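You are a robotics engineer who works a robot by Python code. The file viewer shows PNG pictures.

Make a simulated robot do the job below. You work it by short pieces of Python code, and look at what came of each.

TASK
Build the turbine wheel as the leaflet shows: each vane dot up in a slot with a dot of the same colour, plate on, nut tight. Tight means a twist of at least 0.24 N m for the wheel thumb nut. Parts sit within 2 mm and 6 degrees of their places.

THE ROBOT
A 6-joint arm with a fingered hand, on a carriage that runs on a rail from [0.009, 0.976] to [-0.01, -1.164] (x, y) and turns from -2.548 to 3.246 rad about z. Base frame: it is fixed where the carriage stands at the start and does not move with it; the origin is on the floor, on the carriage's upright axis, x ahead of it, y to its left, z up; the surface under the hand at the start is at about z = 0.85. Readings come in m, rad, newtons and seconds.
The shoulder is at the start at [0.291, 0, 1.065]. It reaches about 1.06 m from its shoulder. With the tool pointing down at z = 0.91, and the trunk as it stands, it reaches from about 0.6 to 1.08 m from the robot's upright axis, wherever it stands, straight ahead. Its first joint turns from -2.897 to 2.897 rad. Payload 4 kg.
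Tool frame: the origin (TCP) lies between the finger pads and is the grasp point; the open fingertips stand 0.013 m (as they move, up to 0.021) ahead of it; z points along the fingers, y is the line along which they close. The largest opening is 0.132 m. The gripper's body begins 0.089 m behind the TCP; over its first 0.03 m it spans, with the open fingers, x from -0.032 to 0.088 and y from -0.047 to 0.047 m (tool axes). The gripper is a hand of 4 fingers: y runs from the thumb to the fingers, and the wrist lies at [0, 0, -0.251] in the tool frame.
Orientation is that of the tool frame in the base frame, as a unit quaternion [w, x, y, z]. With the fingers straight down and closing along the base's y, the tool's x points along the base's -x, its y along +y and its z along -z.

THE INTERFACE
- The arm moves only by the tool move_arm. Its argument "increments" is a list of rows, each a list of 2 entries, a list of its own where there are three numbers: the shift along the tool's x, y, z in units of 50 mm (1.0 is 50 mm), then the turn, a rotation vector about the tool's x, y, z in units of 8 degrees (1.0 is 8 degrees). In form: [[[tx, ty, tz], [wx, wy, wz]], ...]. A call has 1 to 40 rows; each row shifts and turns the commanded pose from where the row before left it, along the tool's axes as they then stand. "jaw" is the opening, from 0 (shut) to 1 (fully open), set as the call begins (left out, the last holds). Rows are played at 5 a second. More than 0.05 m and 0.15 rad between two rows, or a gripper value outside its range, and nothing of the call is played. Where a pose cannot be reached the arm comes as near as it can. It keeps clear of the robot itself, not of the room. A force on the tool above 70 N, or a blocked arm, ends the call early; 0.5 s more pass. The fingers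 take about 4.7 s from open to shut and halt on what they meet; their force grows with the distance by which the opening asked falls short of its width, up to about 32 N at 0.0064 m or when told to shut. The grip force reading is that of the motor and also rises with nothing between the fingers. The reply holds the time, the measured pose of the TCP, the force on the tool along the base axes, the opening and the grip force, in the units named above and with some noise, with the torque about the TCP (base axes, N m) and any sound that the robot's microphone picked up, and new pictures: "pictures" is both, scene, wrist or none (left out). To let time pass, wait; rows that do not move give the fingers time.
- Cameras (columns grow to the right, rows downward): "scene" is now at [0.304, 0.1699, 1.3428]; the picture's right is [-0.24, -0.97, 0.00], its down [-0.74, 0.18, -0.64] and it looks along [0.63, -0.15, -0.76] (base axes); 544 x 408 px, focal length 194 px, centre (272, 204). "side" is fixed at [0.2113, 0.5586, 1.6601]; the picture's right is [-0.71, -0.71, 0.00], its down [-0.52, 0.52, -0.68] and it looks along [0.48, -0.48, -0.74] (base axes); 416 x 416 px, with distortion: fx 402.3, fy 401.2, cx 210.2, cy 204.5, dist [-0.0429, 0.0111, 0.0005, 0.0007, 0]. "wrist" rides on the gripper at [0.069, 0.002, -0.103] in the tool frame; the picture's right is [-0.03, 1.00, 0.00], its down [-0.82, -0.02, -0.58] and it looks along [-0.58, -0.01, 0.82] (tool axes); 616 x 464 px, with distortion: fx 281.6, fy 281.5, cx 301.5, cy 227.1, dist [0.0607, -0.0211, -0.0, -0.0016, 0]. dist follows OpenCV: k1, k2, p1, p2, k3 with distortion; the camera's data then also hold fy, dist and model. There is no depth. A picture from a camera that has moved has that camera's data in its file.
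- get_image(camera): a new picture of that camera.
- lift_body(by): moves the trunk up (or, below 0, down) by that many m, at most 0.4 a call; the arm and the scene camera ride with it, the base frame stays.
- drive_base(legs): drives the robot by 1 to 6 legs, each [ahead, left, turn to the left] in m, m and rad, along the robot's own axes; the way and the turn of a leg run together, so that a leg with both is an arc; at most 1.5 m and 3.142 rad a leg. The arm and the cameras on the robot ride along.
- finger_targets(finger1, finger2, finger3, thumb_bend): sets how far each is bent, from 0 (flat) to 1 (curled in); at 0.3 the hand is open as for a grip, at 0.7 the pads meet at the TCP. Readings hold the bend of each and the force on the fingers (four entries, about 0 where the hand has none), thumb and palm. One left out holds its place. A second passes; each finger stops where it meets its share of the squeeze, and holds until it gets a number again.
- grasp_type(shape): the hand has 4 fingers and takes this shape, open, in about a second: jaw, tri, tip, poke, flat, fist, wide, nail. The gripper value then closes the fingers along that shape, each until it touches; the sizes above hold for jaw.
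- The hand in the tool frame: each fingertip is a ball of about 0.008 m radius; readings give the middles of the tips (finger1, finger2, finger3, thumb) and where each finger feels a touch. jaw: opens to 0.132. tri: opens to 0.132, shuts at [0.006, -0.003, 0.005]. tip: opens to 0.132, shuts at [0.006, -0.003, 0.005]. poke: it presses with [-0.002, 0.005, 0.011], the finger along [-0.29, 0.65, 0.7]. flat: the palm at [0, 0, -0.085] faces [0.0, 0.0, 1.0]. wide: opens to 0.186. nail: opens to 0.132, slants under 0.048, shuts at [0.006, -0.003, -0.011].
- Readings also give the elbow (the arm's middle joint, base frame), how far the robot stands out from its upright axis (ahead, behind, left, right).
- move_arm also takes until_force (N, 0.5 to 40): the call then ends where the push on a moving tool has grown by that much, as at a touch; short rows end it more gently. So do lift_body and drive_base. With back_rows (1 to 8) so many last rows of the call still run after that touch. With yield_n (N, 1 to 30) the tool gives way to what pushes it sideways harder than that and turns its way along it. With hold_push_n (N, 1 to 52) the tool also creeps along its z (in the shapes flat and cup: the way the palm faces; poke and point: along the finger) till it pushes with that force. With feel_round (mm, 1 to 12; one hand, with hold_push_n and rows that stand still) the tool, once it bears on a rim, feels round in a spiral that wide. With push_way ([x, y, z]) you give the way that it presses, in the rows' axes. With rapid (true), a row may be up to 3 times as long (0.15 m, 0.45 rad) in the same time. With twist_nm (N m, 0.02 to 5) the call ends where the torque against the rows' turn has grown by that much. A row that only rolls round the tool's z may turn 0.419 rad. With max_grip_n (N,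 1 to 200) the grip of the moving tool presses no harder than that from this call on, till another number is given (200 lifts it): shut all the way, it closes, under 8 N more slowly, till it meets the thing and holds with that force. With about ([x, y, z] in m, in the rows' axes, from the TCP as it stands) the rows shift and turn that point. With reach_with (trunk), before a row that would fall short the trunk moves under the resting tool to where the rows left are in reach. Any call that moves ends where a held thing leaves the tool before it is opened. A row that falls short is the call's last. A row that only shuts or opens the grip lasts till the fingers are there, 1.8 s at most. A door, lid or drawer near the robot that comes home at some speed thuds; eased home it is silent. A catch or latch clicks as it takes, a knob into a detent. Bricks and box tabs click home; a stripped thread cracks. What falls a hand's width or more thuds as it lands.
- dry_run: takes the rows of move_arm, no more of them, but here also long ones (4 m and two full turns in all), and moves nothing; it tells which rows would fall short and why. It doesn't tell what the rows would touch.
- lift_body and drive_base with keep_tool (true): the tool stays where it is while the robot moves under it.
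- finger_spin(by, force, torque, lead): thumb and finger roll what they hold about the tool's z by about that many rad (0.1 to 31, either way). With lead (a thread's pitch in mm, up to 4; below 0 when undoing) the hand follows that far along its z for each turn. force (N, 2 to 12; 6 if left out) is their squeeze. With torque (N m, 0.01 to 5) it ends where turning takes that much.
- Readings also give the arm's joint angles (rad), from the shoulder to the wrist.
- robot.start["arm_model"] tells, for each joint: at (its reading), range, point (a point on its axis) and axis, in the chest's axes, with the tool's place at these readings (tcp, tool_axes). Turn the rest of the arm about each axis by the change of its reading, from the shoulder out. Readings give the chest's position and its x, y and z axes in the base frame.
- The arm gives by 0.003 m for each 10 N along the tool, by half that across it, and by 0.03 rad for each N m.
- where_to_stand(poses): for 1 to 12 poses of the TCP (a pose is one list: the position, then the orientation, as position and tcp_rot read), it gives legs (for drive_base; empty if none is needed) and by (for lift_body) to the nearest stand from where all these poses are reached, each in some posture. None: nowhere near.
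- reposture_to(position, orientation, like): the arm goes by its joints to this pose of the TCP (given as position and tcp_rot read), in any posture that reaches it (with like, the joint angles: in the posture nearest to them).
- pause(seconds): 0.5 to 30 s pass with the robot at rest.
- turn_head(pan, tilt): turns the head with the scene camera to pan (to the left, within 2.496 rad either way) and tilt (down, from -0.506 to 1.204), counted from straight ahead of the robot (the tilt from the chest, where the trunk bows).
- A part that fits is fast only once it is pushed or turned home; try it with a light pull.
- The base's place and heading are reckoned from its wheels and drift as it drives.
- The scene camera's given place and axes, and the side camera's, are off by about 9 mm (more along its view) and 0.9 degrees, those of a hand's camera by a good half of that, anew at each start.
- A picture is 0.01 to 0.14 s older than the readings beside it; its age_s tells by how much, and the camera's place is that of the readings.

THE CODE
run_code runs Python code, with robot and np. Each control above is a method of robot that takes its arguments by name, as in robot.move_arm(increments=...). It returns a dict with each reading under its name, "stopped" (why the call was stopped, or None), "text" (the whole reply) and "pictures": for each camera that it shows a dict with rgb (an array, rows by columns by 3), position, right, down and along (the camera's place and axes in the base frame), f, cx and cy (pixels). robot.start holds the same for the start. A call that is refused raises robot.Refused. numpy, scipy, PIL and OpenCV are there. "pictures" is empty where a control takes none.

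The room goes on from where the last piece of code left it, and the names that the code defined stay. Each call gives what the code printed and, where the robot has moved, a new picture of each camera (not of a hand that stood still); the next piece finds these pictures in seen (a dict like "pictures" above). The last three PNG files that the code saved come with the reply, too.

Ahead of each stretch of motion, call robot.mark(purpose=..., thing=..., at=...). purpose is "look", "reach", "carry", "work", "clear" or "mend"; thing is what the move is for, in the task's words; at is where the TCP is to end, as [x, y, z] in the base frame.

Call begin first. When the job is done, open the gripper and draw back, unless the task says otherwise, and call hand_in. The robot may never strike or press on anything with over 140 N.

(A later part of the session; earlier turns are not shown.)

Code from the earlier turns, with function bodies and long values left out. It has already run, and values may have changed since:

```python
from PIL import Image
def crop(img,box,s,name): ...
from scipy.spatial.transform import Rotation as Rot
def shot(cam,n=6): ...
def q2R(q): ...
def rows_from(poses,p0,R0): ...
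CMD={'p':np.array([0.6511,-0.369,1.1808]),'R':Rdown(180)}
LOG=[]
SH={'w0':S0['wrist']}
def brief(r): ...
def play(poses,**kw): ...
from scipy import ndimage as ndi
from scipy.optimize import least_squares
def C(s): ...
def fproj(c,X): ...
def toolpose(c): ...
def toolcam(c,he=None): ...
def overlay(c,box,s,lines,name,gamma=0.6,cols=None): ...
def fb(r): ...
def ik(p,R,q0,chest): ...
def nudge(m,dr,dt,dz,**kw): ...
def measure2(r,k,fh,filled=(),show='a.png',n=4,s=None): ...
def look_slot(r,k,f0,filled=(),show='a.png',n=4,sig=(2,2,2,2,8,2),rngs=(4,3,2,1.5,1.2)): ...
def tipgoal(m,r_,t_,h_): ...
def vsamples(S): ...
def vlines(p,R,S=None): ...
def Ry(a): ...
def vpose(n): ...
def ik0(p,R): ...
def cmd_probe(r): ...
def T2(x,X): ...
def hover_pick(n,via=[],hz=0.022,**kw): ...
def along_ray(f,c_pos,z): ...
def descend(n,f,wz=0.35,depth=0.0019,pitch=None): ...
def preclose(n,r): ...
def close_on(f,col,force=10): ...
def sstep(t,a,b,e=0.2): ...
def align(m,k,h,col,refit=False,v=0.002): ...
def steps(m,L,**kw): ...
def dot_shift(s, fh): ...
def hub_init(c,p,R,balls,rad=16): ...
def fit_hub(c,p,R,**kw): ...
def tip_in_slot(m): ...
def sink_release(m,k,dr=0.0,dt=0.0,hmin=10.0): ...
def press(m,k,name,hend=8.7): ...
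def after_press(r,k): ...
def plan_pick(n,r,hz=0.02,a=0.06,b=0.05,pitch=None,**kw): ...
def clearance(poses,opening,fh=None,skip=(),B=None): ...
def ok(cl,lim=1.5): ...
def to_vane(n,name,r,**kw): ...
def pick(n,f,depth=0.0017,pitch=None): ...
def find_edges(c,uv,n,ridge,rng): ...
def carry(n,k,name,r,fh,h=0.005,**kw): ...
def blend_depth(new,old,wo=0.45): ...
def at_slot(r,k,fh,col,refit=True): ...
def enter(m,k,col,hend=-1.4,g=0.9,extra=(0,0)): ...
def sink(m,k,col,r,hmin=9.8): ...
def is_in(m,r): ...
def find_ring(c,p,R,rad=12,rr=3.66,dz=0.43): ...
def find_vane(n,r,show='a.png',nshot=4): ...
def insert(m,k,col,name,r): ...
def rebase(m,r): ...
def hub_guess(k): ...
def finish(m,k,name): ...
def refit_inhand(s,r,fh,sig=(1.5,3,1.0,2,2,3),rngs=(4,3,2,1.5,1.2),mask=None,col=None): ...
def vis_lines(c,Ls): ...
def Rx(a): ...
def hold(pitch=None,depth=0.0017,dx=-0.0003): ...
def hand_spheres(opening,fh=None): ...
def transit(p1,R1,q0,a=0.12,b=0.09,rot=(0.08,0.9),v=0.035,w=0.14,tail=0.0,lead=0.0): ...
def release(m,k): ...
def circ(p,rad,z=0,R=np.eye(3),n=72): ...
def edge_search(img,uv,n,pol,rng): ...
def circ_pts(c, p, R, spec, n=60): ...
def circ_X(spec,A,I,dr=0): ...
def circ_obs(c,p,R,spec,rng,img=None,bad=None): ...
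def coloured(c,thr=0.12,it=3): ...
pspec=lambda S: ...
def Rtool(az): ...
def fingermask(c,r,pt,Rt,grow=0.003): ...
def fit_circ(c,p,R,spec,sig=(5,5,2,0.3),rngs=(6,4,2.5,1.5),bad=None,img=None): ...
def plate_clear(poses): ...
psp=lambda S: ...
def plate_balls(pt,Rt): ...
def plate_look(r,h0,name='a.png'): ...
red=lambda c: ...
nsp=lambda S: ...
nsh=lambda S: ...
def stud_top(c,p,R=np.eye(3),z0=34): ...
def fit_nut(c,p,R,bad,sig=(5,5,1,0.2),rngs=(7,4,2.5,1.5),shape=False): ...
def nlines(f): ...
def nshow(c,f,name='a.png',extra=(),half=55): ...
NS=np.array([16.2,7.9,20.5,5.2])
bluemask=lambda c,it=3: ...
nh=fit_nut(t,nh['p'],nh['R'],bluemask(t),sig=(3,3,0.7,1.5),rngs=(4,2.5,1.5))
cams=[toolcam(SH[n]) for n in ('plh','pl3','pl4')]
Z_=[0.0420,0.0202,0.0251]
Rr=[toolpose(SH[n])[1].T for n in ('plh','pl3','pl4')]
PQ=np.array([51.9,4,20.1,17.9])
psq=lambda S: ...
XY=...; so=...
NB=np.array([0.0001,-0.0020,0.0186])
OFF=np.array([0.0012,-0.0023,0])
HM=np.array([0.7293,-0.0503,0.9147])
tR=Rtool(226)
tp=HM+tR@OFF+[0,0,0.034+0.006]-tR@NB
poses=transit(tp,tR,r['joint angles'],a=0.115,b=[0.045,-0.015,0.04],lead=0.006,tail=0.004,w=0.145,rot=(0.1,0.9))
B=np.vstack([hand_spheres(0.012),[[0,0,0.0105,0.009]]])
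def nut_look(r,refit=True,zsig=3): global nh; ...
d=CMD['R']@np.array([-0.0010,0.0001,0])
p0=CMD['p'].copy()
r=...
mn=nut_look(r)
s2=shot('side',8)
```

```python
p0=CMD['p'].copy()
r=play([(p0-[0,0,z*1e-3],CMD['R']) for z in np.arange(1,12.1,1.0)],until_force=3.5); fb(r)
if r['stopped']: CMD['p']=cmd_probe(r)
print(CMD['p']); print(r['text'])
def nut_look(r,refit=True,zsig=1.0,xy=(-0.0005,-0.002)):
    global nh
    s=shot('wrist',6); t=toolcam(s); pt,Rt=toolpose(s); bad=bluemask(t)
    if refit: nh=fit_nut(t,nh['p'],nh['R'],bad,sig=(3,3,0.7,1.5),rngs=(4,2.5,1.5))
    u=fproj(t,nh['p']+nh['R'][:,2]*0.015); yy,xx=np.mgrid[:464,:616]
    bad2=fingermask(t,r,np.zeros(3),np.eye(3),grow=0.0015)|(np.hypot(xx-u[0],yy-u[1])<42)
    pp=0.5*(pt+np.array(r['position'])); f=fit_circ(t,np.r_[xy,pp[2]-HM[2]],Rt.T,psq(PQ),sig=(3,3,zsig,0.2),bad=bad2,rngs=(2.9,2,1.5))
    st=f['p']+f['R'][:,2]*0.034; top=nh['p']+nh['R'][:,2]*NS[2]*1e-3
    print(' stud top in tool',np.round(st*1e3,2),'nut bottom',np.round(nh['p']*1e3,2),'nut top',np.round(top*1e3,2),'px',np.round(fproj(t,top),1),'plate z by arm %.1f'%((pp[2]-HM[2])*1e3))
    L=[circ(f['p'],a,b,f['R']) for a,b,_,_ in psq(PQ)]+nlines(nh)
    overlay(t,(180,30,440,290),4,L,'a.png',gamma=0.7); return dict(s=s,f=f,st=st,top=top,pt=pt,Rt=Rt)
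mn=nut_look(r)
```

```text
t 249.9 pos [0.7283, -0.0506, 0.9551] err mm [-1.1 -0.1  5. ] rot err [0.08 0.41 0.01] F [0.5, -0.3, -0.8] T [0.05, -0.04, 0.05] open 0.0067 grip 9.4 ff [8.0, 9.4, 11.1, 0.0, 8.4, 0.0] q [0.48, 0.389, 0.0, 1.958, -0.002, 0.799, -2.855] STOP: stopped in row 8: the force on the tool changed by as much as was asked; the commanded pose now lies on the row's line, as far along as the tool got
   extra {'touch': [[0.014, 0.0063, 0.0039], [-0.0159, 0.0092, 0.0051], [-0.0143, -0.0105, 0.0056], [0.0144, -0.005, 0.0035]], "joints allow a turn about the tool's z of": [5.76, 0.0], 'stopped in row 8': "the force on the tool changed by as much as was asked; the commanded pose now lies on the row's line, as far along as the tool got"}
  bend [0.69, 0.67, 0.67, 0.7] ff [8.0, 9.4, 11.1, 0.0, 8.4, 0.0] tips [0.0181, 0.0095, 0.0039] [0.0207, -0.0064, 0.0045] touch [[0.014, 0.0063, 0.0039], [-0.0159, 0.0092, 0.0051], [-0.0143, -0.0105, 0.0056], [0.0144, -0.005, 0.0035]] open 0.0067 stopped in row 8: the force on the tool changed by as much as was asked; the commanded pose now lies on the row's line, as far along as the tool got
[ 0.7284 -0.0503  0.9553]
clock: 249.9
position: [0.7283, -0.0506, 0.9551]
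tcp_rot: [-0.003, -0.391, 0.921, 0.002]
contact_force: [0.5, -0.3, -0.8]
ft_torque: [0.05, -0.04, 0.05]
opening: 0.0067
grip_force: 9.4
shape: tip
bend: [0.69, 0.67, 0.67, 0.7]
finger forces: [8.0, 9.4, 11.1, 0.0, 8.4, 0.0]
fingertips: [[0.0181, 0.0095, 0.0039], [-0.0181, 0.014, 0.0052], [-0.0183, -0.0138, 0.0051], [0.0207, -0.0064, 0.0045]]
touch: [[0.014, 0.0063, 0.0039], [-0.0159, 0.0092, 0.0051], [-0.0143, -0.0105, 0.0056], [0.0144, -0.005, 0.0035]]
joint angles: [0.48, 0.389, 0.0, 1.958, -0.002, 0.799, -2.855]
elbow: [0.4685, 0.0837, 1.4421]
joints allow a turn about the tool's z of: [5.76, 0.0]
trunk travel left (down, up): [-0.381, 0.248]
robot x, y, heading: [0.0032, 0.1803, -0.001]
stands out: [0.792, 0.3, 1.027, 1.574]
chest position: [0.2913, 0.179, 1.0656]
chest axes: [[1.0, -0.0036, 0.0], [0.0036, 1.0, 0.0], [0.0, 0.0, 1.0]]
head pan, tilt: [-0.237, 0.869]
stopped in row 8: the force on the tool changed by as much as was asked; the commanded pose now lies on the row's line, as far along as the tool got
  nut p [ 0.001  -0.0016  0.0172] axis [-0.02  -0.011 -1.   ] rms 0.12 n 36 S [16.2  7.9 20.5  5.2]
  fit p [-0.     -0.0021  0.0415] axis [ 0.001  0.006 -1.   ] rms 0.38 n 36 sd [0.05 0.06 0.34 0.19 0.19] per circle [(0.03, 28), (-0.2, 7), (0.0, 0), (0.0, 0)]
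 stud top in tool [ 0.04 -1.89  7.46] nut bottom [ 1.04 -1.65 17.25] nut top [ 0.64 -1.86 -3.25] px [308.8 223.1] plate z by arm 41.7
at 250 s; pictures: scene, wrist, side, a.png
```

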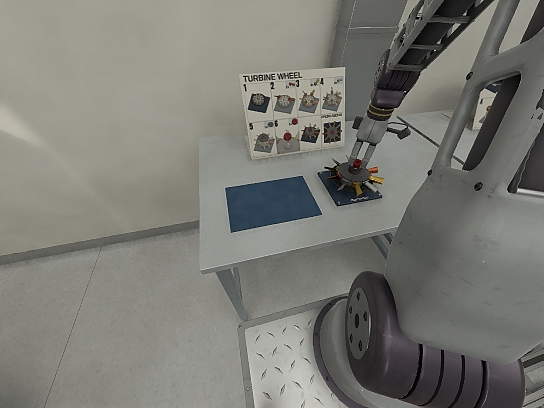

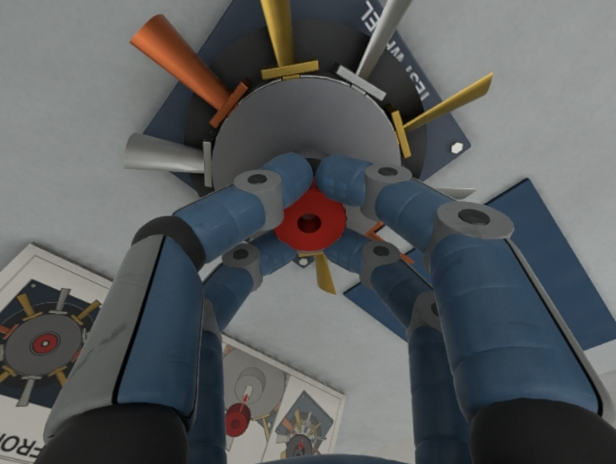

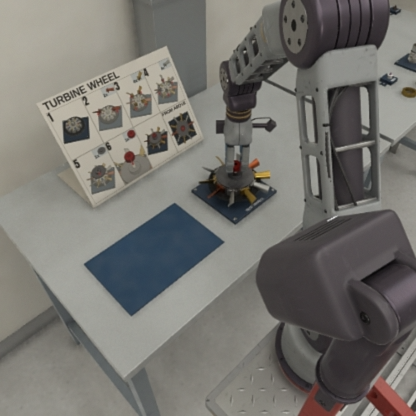

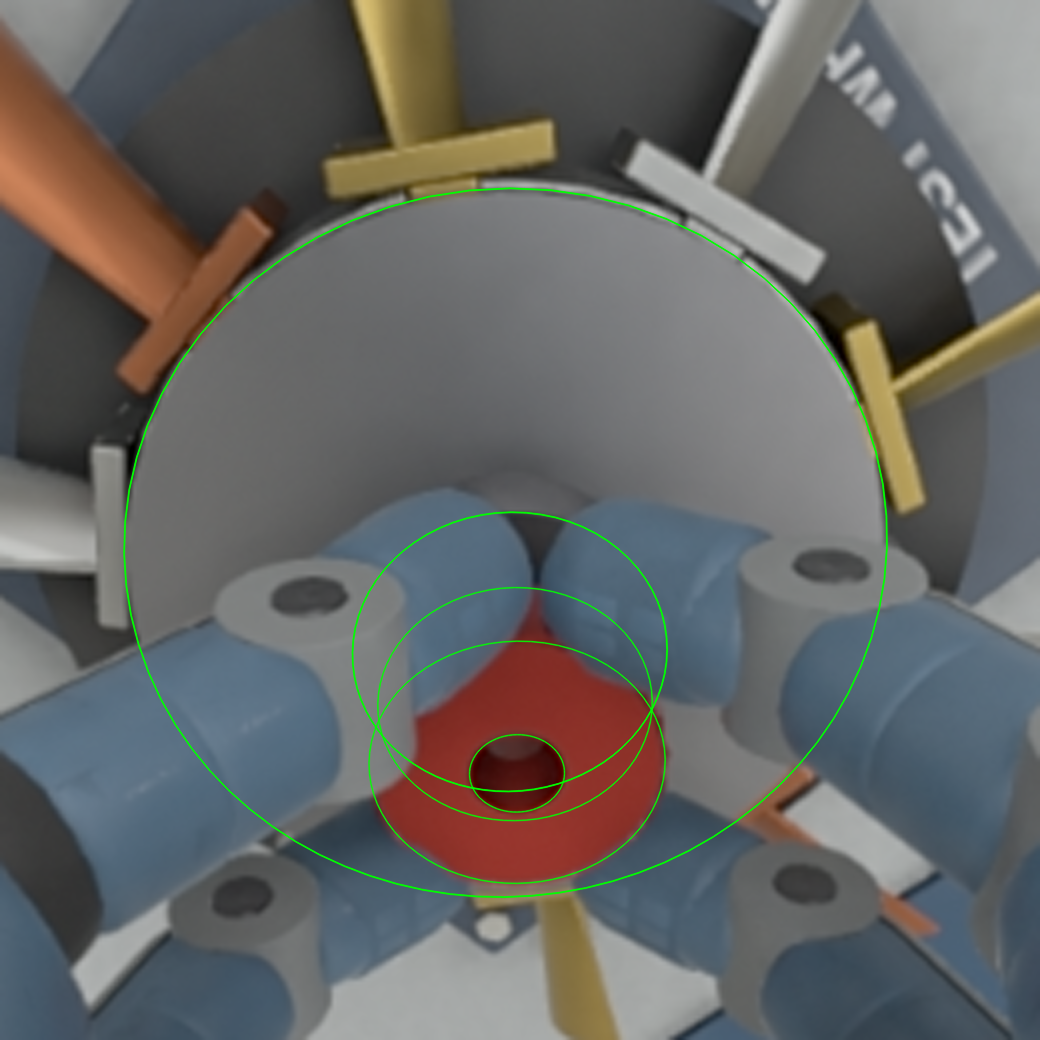

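```python
SH['n2']=mn['s']
def roll_rows(total,vmax=0.38,dz=0.0):
    n=max(2,int(np.ceil(abs(total)/vmax+1.8))); w_=np.ones(n); w_[0]=w_[-1]=0.35
    if n>3: w_[1]=w_[-2]=0.75
    w_/=w_.sum(); return [[[0,0,float(dz*x/0.05)],[0,0,float(np.degrees(total*x)/8)]] for x in w_]
def turn(total,about=None,vmax=0.38,**kw):
    if about is not None: kw['about']=about
    r=robot.move_arm(increments=roll_rows(total,vmax),**kw)
    CMD['R']=CMD['R']@Rot.from_rotvec([0,0,total]).as_matrix()
    if r['stopped']:
        a=Rot.from_matrix(CMD['R'].T@q2R(r['tcp_rot'])).as_rotvec()[2]; CMD['R']=CMD['R']@Rot.from_rotvec([0,0,a]).as_matrix()
    CMD['p']=cmd_probe(r); brief(r); print('   CMD',np.round(CMD['p'],4),'tips',r['fingertips']); LOG.append({k:v for k,v in r.items() if k!='pictures'}); return r
robot.mark(purpose='work',thing='wheel thumb nut',at=list(map(float,CMD['p']-[0,0,0.005])))
r=turn(5.65,about=[-0.001,0.0,0.0],hold_push_n=3,twist_nm=0.3)
mn=nut_look(r); SH['n3']=mn['s']
Image.fromarray(np.hstack([overlay(toolcam(SH[n]),(268,183,348,263),8,[],None,gamma=0.6) for n in ('n2','n3')])).save('b.png')
```

```text
t 254.1 pos [0.7288, -0.0514, 0.9543] err mm [-0.4 -0.9  0.7] rot err [0.42 0.22 0.18] F [-0.4, 1.2, 0.2] T [0.03, 0.0, 0.01] open 0.0068 grip 8.8 ff [8.6, 9.7, 11.5, 0.1, 8.1, 0.1] q [0.483, 0.394, 0.0, 1.955, 0.003, 0.799, 2.784] STOP: None
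   extra {'touch': [[0.0147, 0.0062, 0.004], [-0.015, 0.0093, 0.0049], [-0.0141, -0.0109, 0.0048], [0.0151, -0.0057, 0.005]], "joints allow a turn about the tool's z of": [0.175, -5.76]}
   CMD [ 0.7292 -0.0505  0.9536] tips [[0.0181, 0.0095, 0.0039], [-0.0181, 0.014, 0.0052], [-0.0183, -0.0138, 0.0051], [0.0207, -0.0064, 0.0045]]
  nut p [ 0.0008 -0.0017  0.0174] axis [-0.02  -0.004 -1.   ] rms 0.17 n 38 S [16.2  7.9 20.5  5.2]
  fit p [ 0.0003 -0.002   0.0402] axis [-0.005  0.005 -1.   ] rms 0.32 n 34 sd [0.05 0.06 0.34 0.2  0.19] per circle [(0.02, 26), (-0.21, 8), (0.0, 0), (0.0, 0)]
 stud top in tool [ 0.11 -1.8   6.23] nut bottom [ 0.83 -1.69 17.42] nut top [ 0.42 -1.77 -3.07] px [308.9 223.3] plate z by arm 39.7
at 254 s; pictures: scene, wrist, side, a.png, b.png
```

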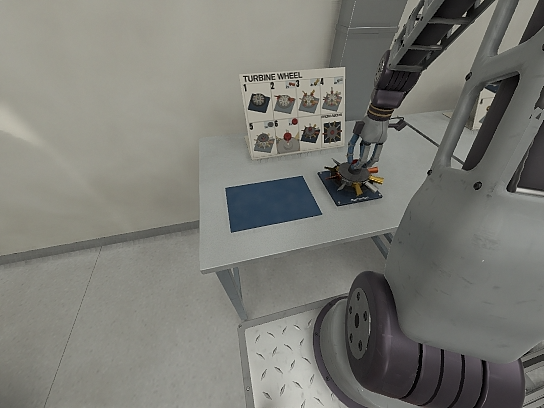

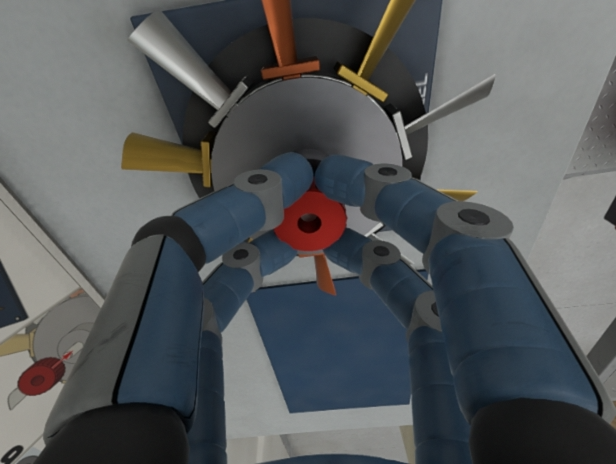

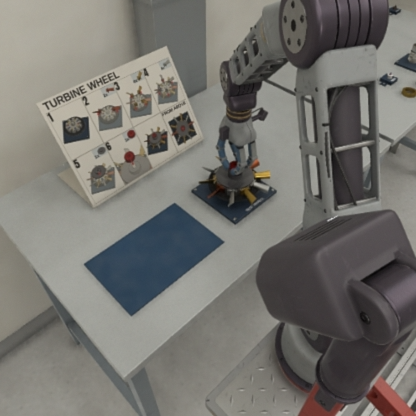

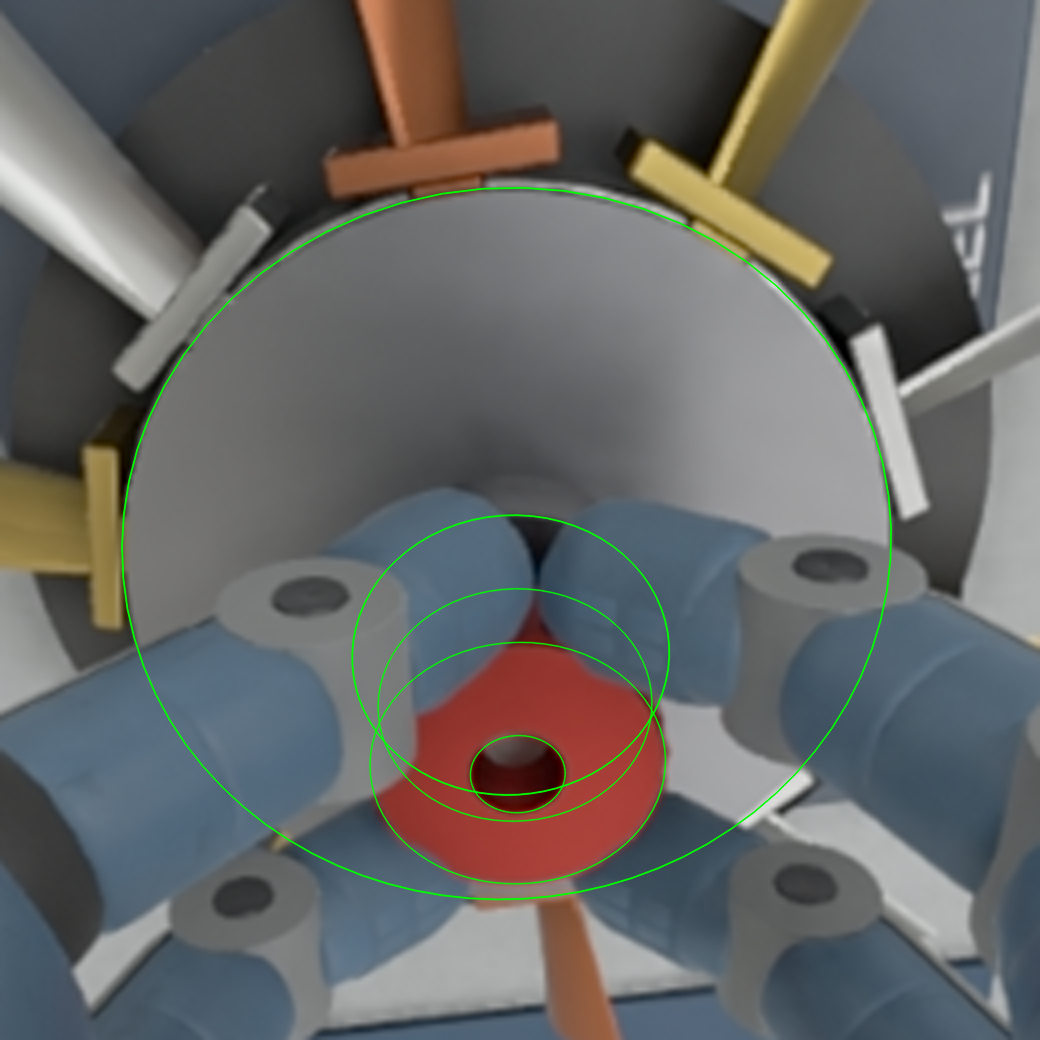

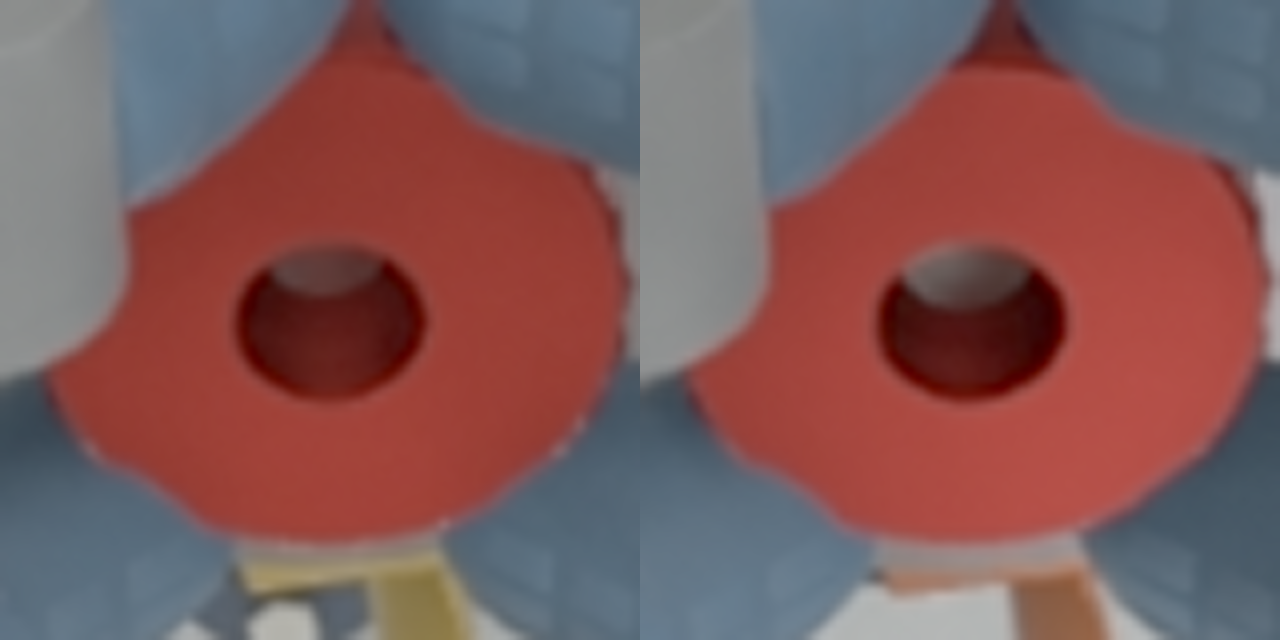

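```python
def turn(total,about=None,vmax=0.38,pre=0,**kw):
    if about is not None: kw['about']=about
    r=robot.move_arm(increments=[[[0,0,0],[0,0,0]]]*pre+roll_rows(total,vmax),**kw)
    CMD['R']=CMD['R']@Rot.from_rotvec([0,0,total]).as_matrix()
    if r['stopped']:
        a=Rot.from_matrix(CMD['R'].T@q2R(r['tcp_rot'])).as_rotvec()[2]; CMD['R']=CMD['R']@Rot.from_rotvec([0,0,a]).as_matrix()
    CMD['p']=cmd_probe(r); brief(r); print('   CMD',np.round(CMD['p'],4),'tips',r['fingertips']); LOG.append({k:v for k,v in r.items() if k!='pictures'}); return r
AB=[-0.001,0.0,0.0]
r=turn(-5.65,about=AB,pre=1,vmax=0.40,jaw=0.19)
mn=nut_look(r); SH['n4']=mn['s']
Image.fromarray(np.hstack([overlay(toolcam(SH[n]),(268,183,348,263),8,[],None,gamma=0.6) for n in ('n3','n4')])).save('b.png')
```

```text
t 258.6 pos [0.7296, -0.0506, 0.9527] err mm [ 1.3 -0.3 -0.7] rot err [0.06 0.15 0.26] F [0.9, 0.2, -0.5] T [0.0, 0.01, -0.02] open 0.0245 grip 0.1 ff [0.0, 0.0, 0.1, 0.0, 0.0, 0.1] q [0.478, 0.393, 0.0, 1.958, -0.002, 0.794, -2.859] STOP: None
   extra {"joints allow a turn about the tool's z of": [5.76, -0.175]}
   CMD [ 0.7283 -0.0503  0.9534] tips [[0.0174, 0.0209, 0.0058], [-0.0181, 0.0199, 0.0045], [-0.0181, -0.0215, 0.0049], [0.019, -0.021, 0.0055]]
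  nut p [ 0.0033 -0.0016  0.0156] axis [-0.036  0.007 -0.999] rms 0.19 n 75 S [16.2  7.9 20.5  5.2]
  fit p [ 0.001  -0.0016  0.04  ] axis [ 0.     0.005 -1.   ] rms 0.41 n 37 sd [0.05 0.06 0.23 0.18 0.17] per circle [(0.03, 27), (-0.27, 9), (-1.2, 0), (0.0, 0)]
 stud top in tool [ 1.03 -1.44  6.  ] nut bottom [ 3.29 -1.56 15.62] nut top [ 2.54 -1.41 -4.87] px [309.9 221.5] plate z by arm 38.8
at 259 s; pictures: scene, wrist, side, a.png, b.png
```

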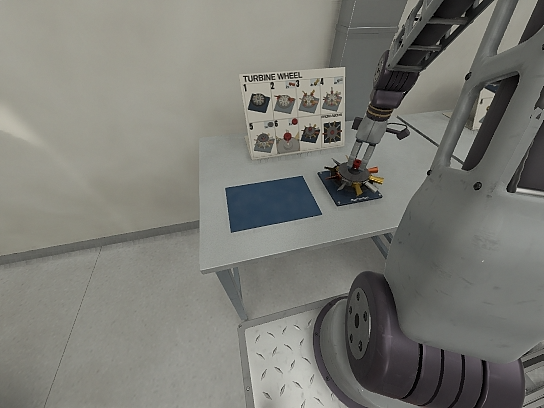

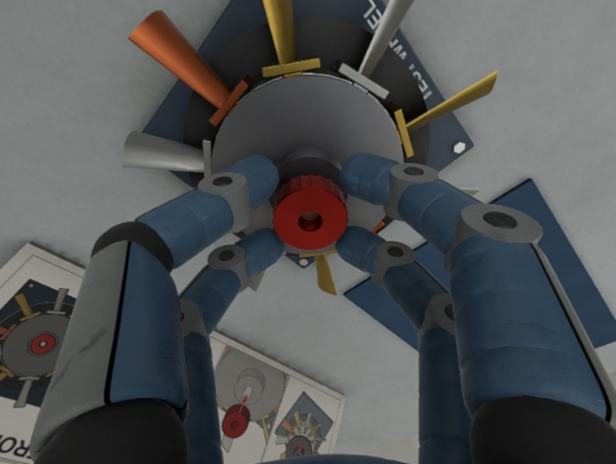

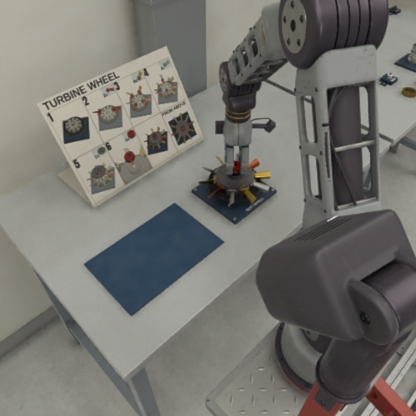

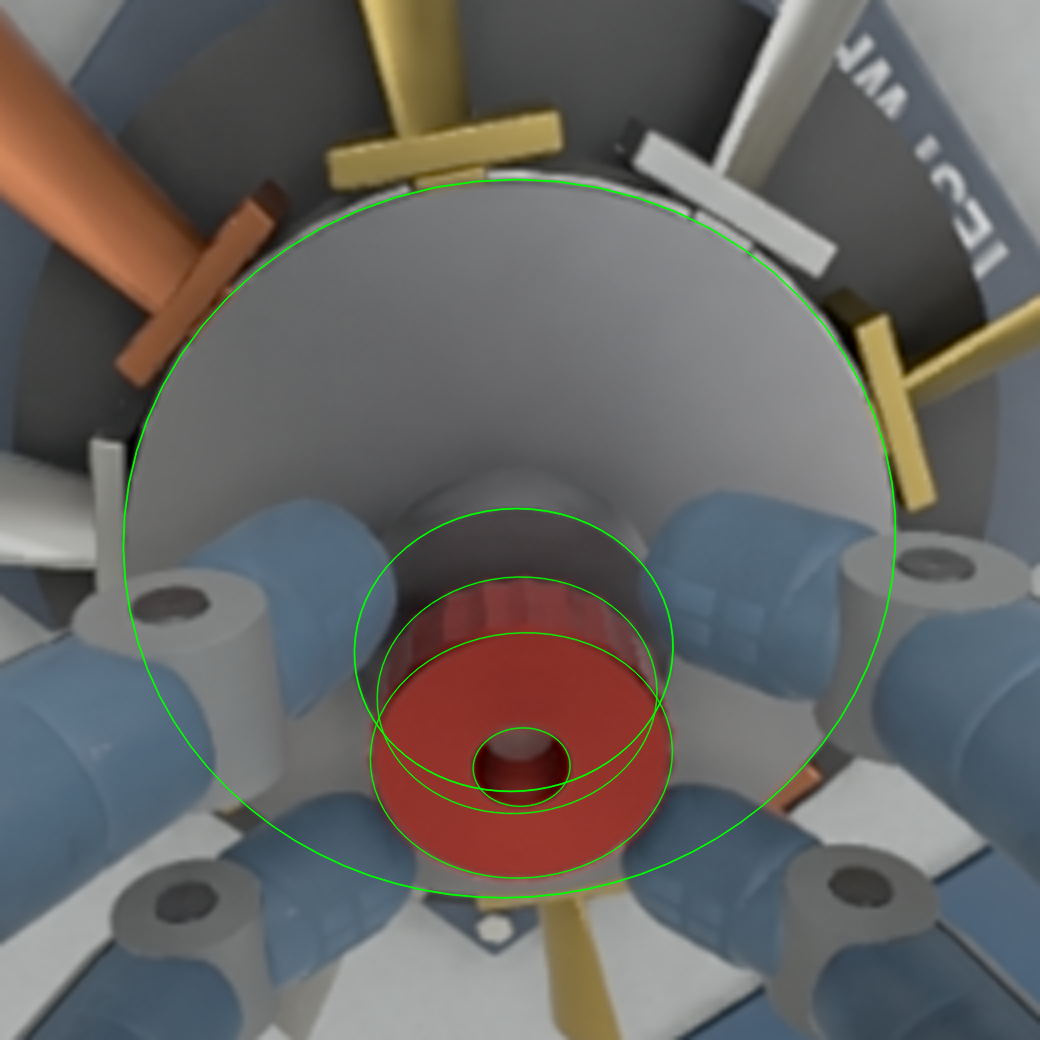

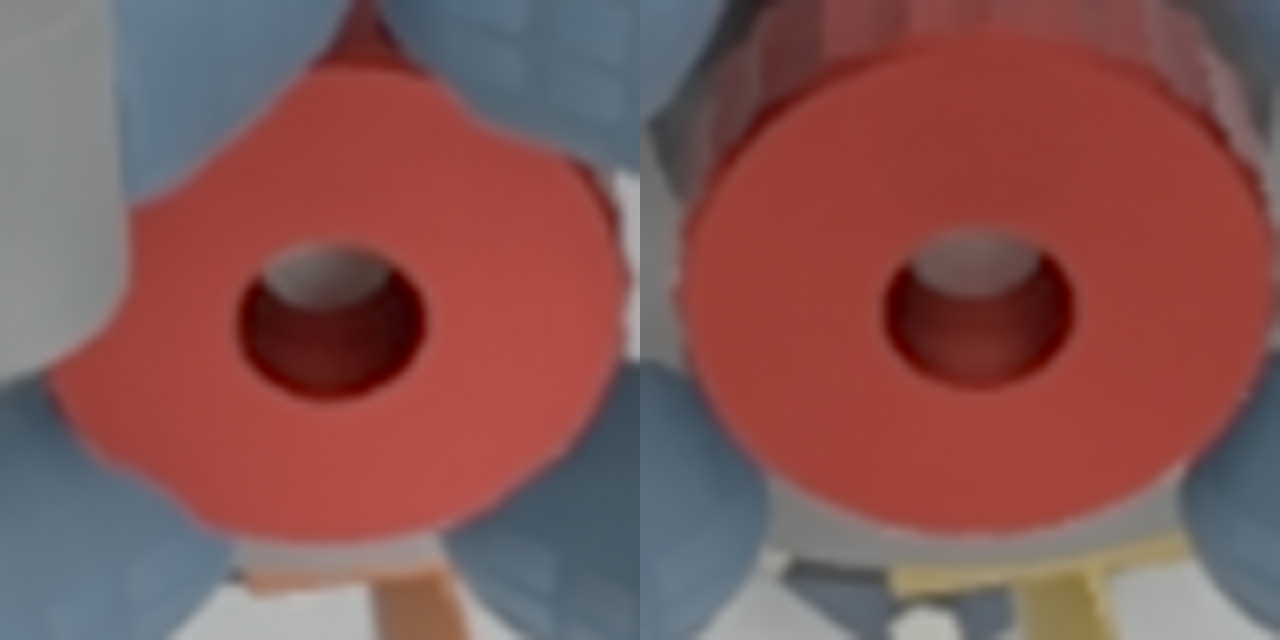

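```python
r=turn(5.65,about=AB,pre=1,jaw=0.0,hold_push_n=3,twist_nm=0.22)
mn=nut_look(r); SH['n5']=mn['s']
Image.fromarray(np.hstack([overlay(toolcam(SH[n]),(268,183,348,263),8,[],None,gamma=0.6) for n in ('n3','n5')])).save('b.png')
```

```text
t 264.4 pos [0.7292, -0.0498, 0.9507] err mm [-0.6  0.6  0.7] rot err [0.33 0.14 0.02] F [-3.4, 0.9, 0.6] T [0.04, 0.01, 0.05] open 0.0118 grip 8.5 ff [10.6, 8.2, 9.8, 0.1, 6.4, 0.0] q [0.482, 0.4, 0.0, 1.96, 0.005, 0.789, 2.787] STOP: None
   extra {'touch': [[0.0142, 0.0078, 0.0036], [-0.0138, 0.0092, 0.0036], [-0.0139, -0.0091, 0.004], [0.0147, -0.0074, 0.0032]], "joints allow a turn about the tool's z of": [0.175, -5.76]}
   CMD [ 0.7298 -0.0504  0.95  ] tips [[0.0178, 0.0108, 0.0037], [-0.0178, 0.0119, 0.0044], [-0.0185, -0.0118, 0.0039], [0.0193, -0.0105, 0.0041]]
  nut p [ 0.002  -0.0014  0.015 ] axis [-0.025 -0.009 -1.   ] rms 0.42 n 43 S [16.2  7.9 20.5  5.2]
  fit p [ 0.0013 -0.0016  0.037 ] axis [-0.007  0.002 -1.   ] rms 0.31 n 35 sd [0.04 0.05 0.29 0.2  0.18] per circle [(-0.0, 27), (-0.22, 8), (0.0, 0), (0.0, 0)]
 stud top in tool [ 1.03 -1.53  2.96] nut bottom [ 1.98 -1.36 15.  ] nut top [ 1.46 -1.55 -5.49] px [309.6 224.4] plate z by arm 36.2
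at 264 s; pictures: scene, wrist, side, a.png, b.png
```

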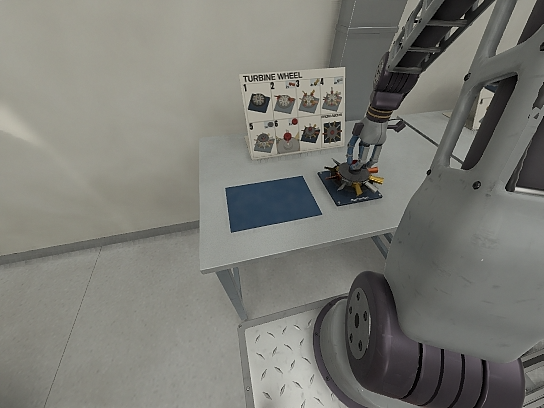

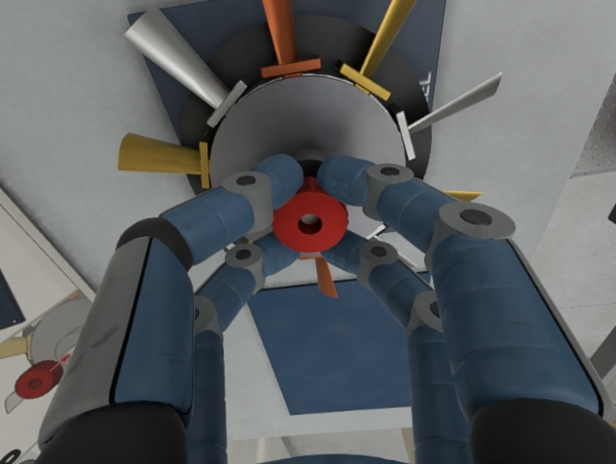

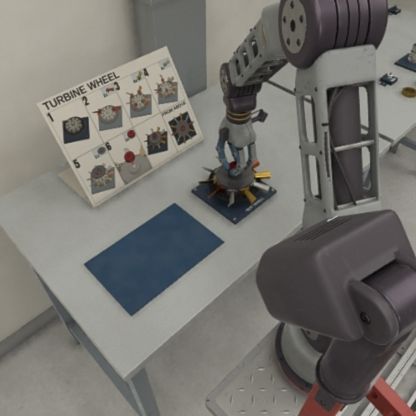

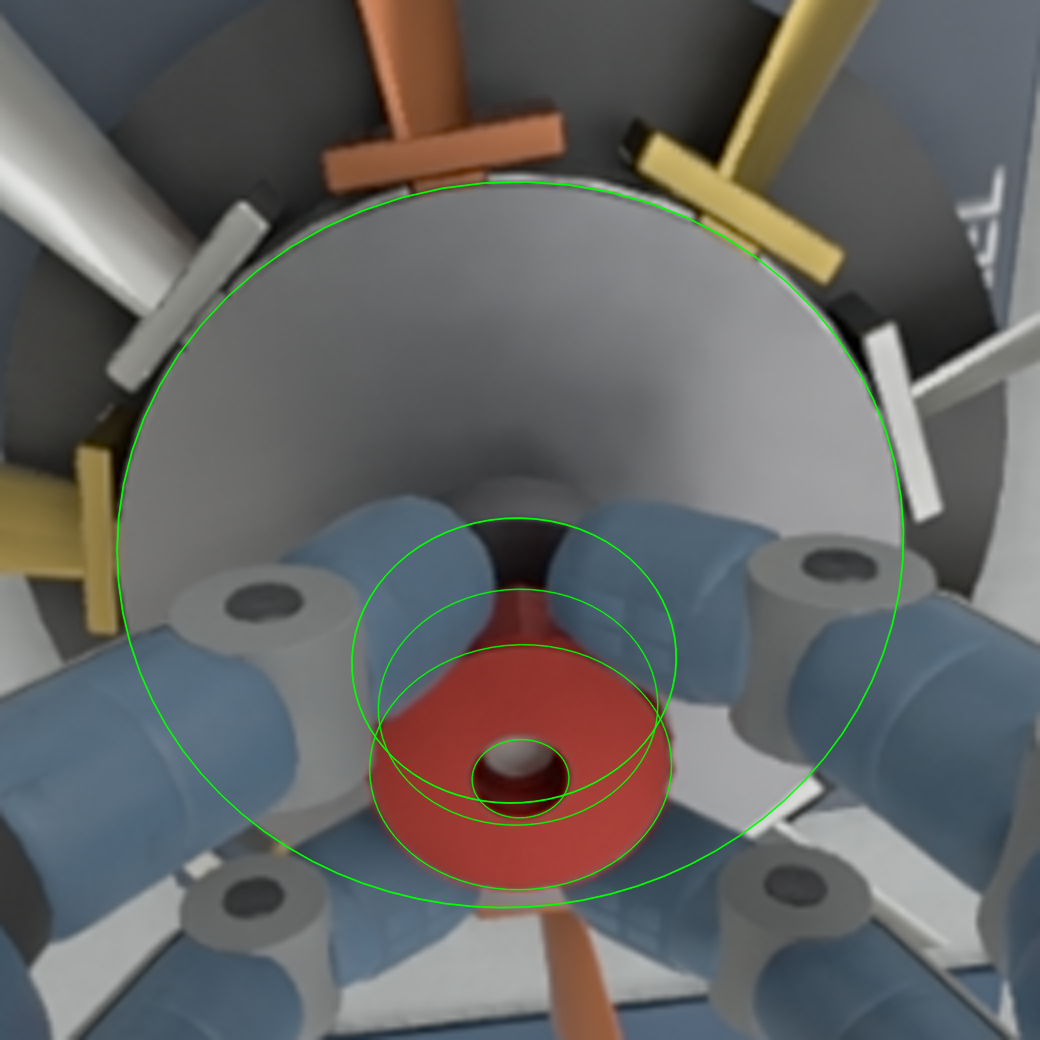

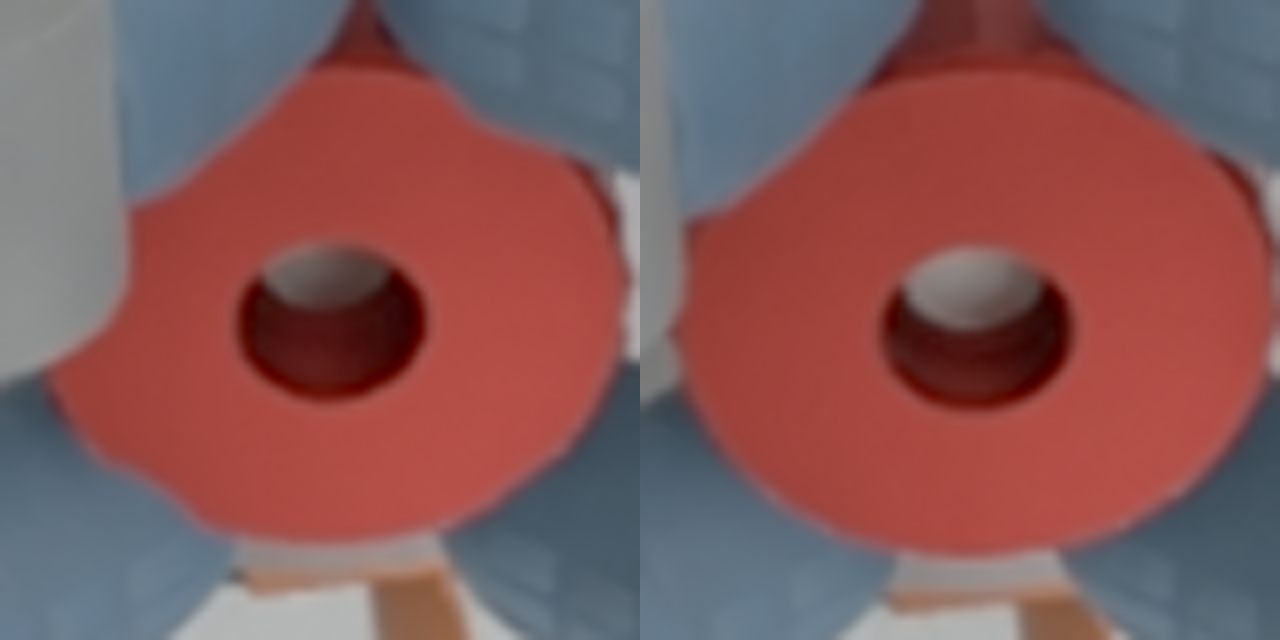

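```python
def turn(total,about=None,vmax=0.38,pre=0,lift=0.0,**kw):
    if about is not None: kw['about']=about
    rows=roll_rows(total,vmax); rows[0][0][2]=-lift/0.05
    r=robot.move_arm(increments=[[[0,0,0],[0,0,0]]]*pre+rows,**kw)
    CMD['R']=CMD['R']@Rot.from_rotvec([0,0,total]).as_matrix()
    if r['stopped']:
        a=Rot.from_matrix(CMD['R'].T@q2R(r['tcp_rot'])).as_rotvec()[2]; CMD['R']=CMD['R']@Rot.from_rotvec([0,0,a]).as_matrix()
    CMD['p']=cmd_probe(r); brief(r); print('   CMD',np.round(CMD['p'],4),'tips',r['fingertips']); LOG.append({k:v for k,v in r.items() if k!='pictures'}); return r
AB=[-0.0007,0.0,0.0]
r=turn(-5.65,about=AB,pre=1,vmax=0.40,jaw=0.19,lift=0.0025)
r=play([(CMD['p'],CMD['R'])],jaw=0.0); fb(r)
r=turn(5.65,about=AB,vmax=0.26,hold_push_n=2,twist_nm=0.15)
mn=nut_look(r); SH['n6']=mn['s']
Image.fromarray(np.hstack([overlay(toolcam(SH[n]),(268,183,348,263),8,[],None,gamma=0.6) for n in ('n5','n6')])).save('b.png')
```

```text
t 269.5 pos [0.7297, -0.0494, 0.9524] err mm [0.4 1.  0.2] rot err [-0.04  0.11  0.05] F [0.0, -0.8, 0.4] T [-0.02, -0.01, -0.02] open 0.0266 grip 0.1 ff [0.0, 0.0, 0.1, 0.0, 0.1, 0.0] q [0.476, 0.393, 0.0, 1.965, -0.002, 0.785, -2.852] STOP: None
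   extra {"joints allow a turn about the tool's z of": [5.76, -0.175]}
   CMD [ 0.7293 -0.0504  0.9522] tips [[0.018, 0.0212, 0.0054], [-0.0184, 0.0217, 0.0052], [-0.0181, -0.0206, 0.0048], [0.018, -0.0212, 0.004]]
t 270.9 pos [0.7292, -0.0486, 0.9519] err mm [-0.1  1.8 -0.3] rot err [-0.04  0.11  0.05] F [1.1, -0.3, -0.6] T [-0.01, 0.02, 0.01] open 0.0117 grip 6.1 ff [5.9, 4.2, 5.4, 0.0, 5.0, 0.0] q [0.476, 0.394, 0.0, 1.963, -0.002, 0.785, -2.852] STOP: None
   extra {'mean force': [0.18, -0.14, 0.1], 'touch': [[0.0136, 0.0098, 0.0054], [-0.0135, 0.0077, 0.0052], [-0.0129, -0.0097, 0.0047], [0.0134, -0.0098, 0.0047]], "joints allow a turn about the tool's z of": [5.76, -0.175]}
  bend [0.67, 0.68, 0.67, 0.66] ff [5.9, 4.2, 5.4, 0.0, 5.0, 0.0] tips [0.0172, 0.0124, 0.0053] [0.0175, -0.0142, 0.0051] touch [[0.0136, 0.0098, 0.0054], [-0.0135, 0.0077, 0.0052], [-0.0129, -0.0097, 0.0047], [0.0134, -0.0098, 0.0047]] open 0.0117 None
t 276.2 pos [0.728, -0.0502, 0.9487] err mm [-1.4 -0.5 -0.1] rot err [ 0.09  0.08 -0.23] F [-0.5, -0.8, 1.8] T [0.03, 0.01, 0.05] open 0.0115 grip 9.1 ff [10.4, 9.2, 9.8, 0.0, 9.2, 0.1] q [0.478, 0.4, 0.0, 1.963, -0.002, 0.782, 2.798] STOP: None
   extra {'touch': [[0.0146, 0.0099, 0.0044], [-0.0144, 0.0078, 0.0042], [-0.0143, -0.0095, 0.0054], [0.0136, -0.0084, 0.0038]], "joints allow a turn about the tool's z of": [0.175, -5.76]}
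   CMD [ 0.7294 -0.0497  0.9488] tips [[0.0182, 0.0119, 0.0043], [-0.0183, 0.0109, 0.0034], [-0.018, -0.0126, 0.0055], [0.0187, -0.0124, 0.004]]
  nut p [ 0.0033 -0.0019  0.0142] axis [-0.029 -0.001 -1.   ] rms 0.49 n 44 S [16.2  7.9 20.5  5.2]
  fit p [ 0.0016 -0.0019  0.036 ] axis [-0.003  0.003 -1.   ] rms 0.38 n 36 sd [0.04 0.05 0.29 0.2  0.18] per circle [(-0.01, 27), (-0.31, 8), (0.0, 0), (0.0, 0)]
 stud top in tool [ 1.5  -1.8   2.03] nut bottom [ 3.33 -1.88 14.21] nut top [ 2.72 -1.9  -6.28] px [308.9 223.1] plate z by arm 35.3
at 276 s; pictures: scene, wrist, side, a.png, b.png
```

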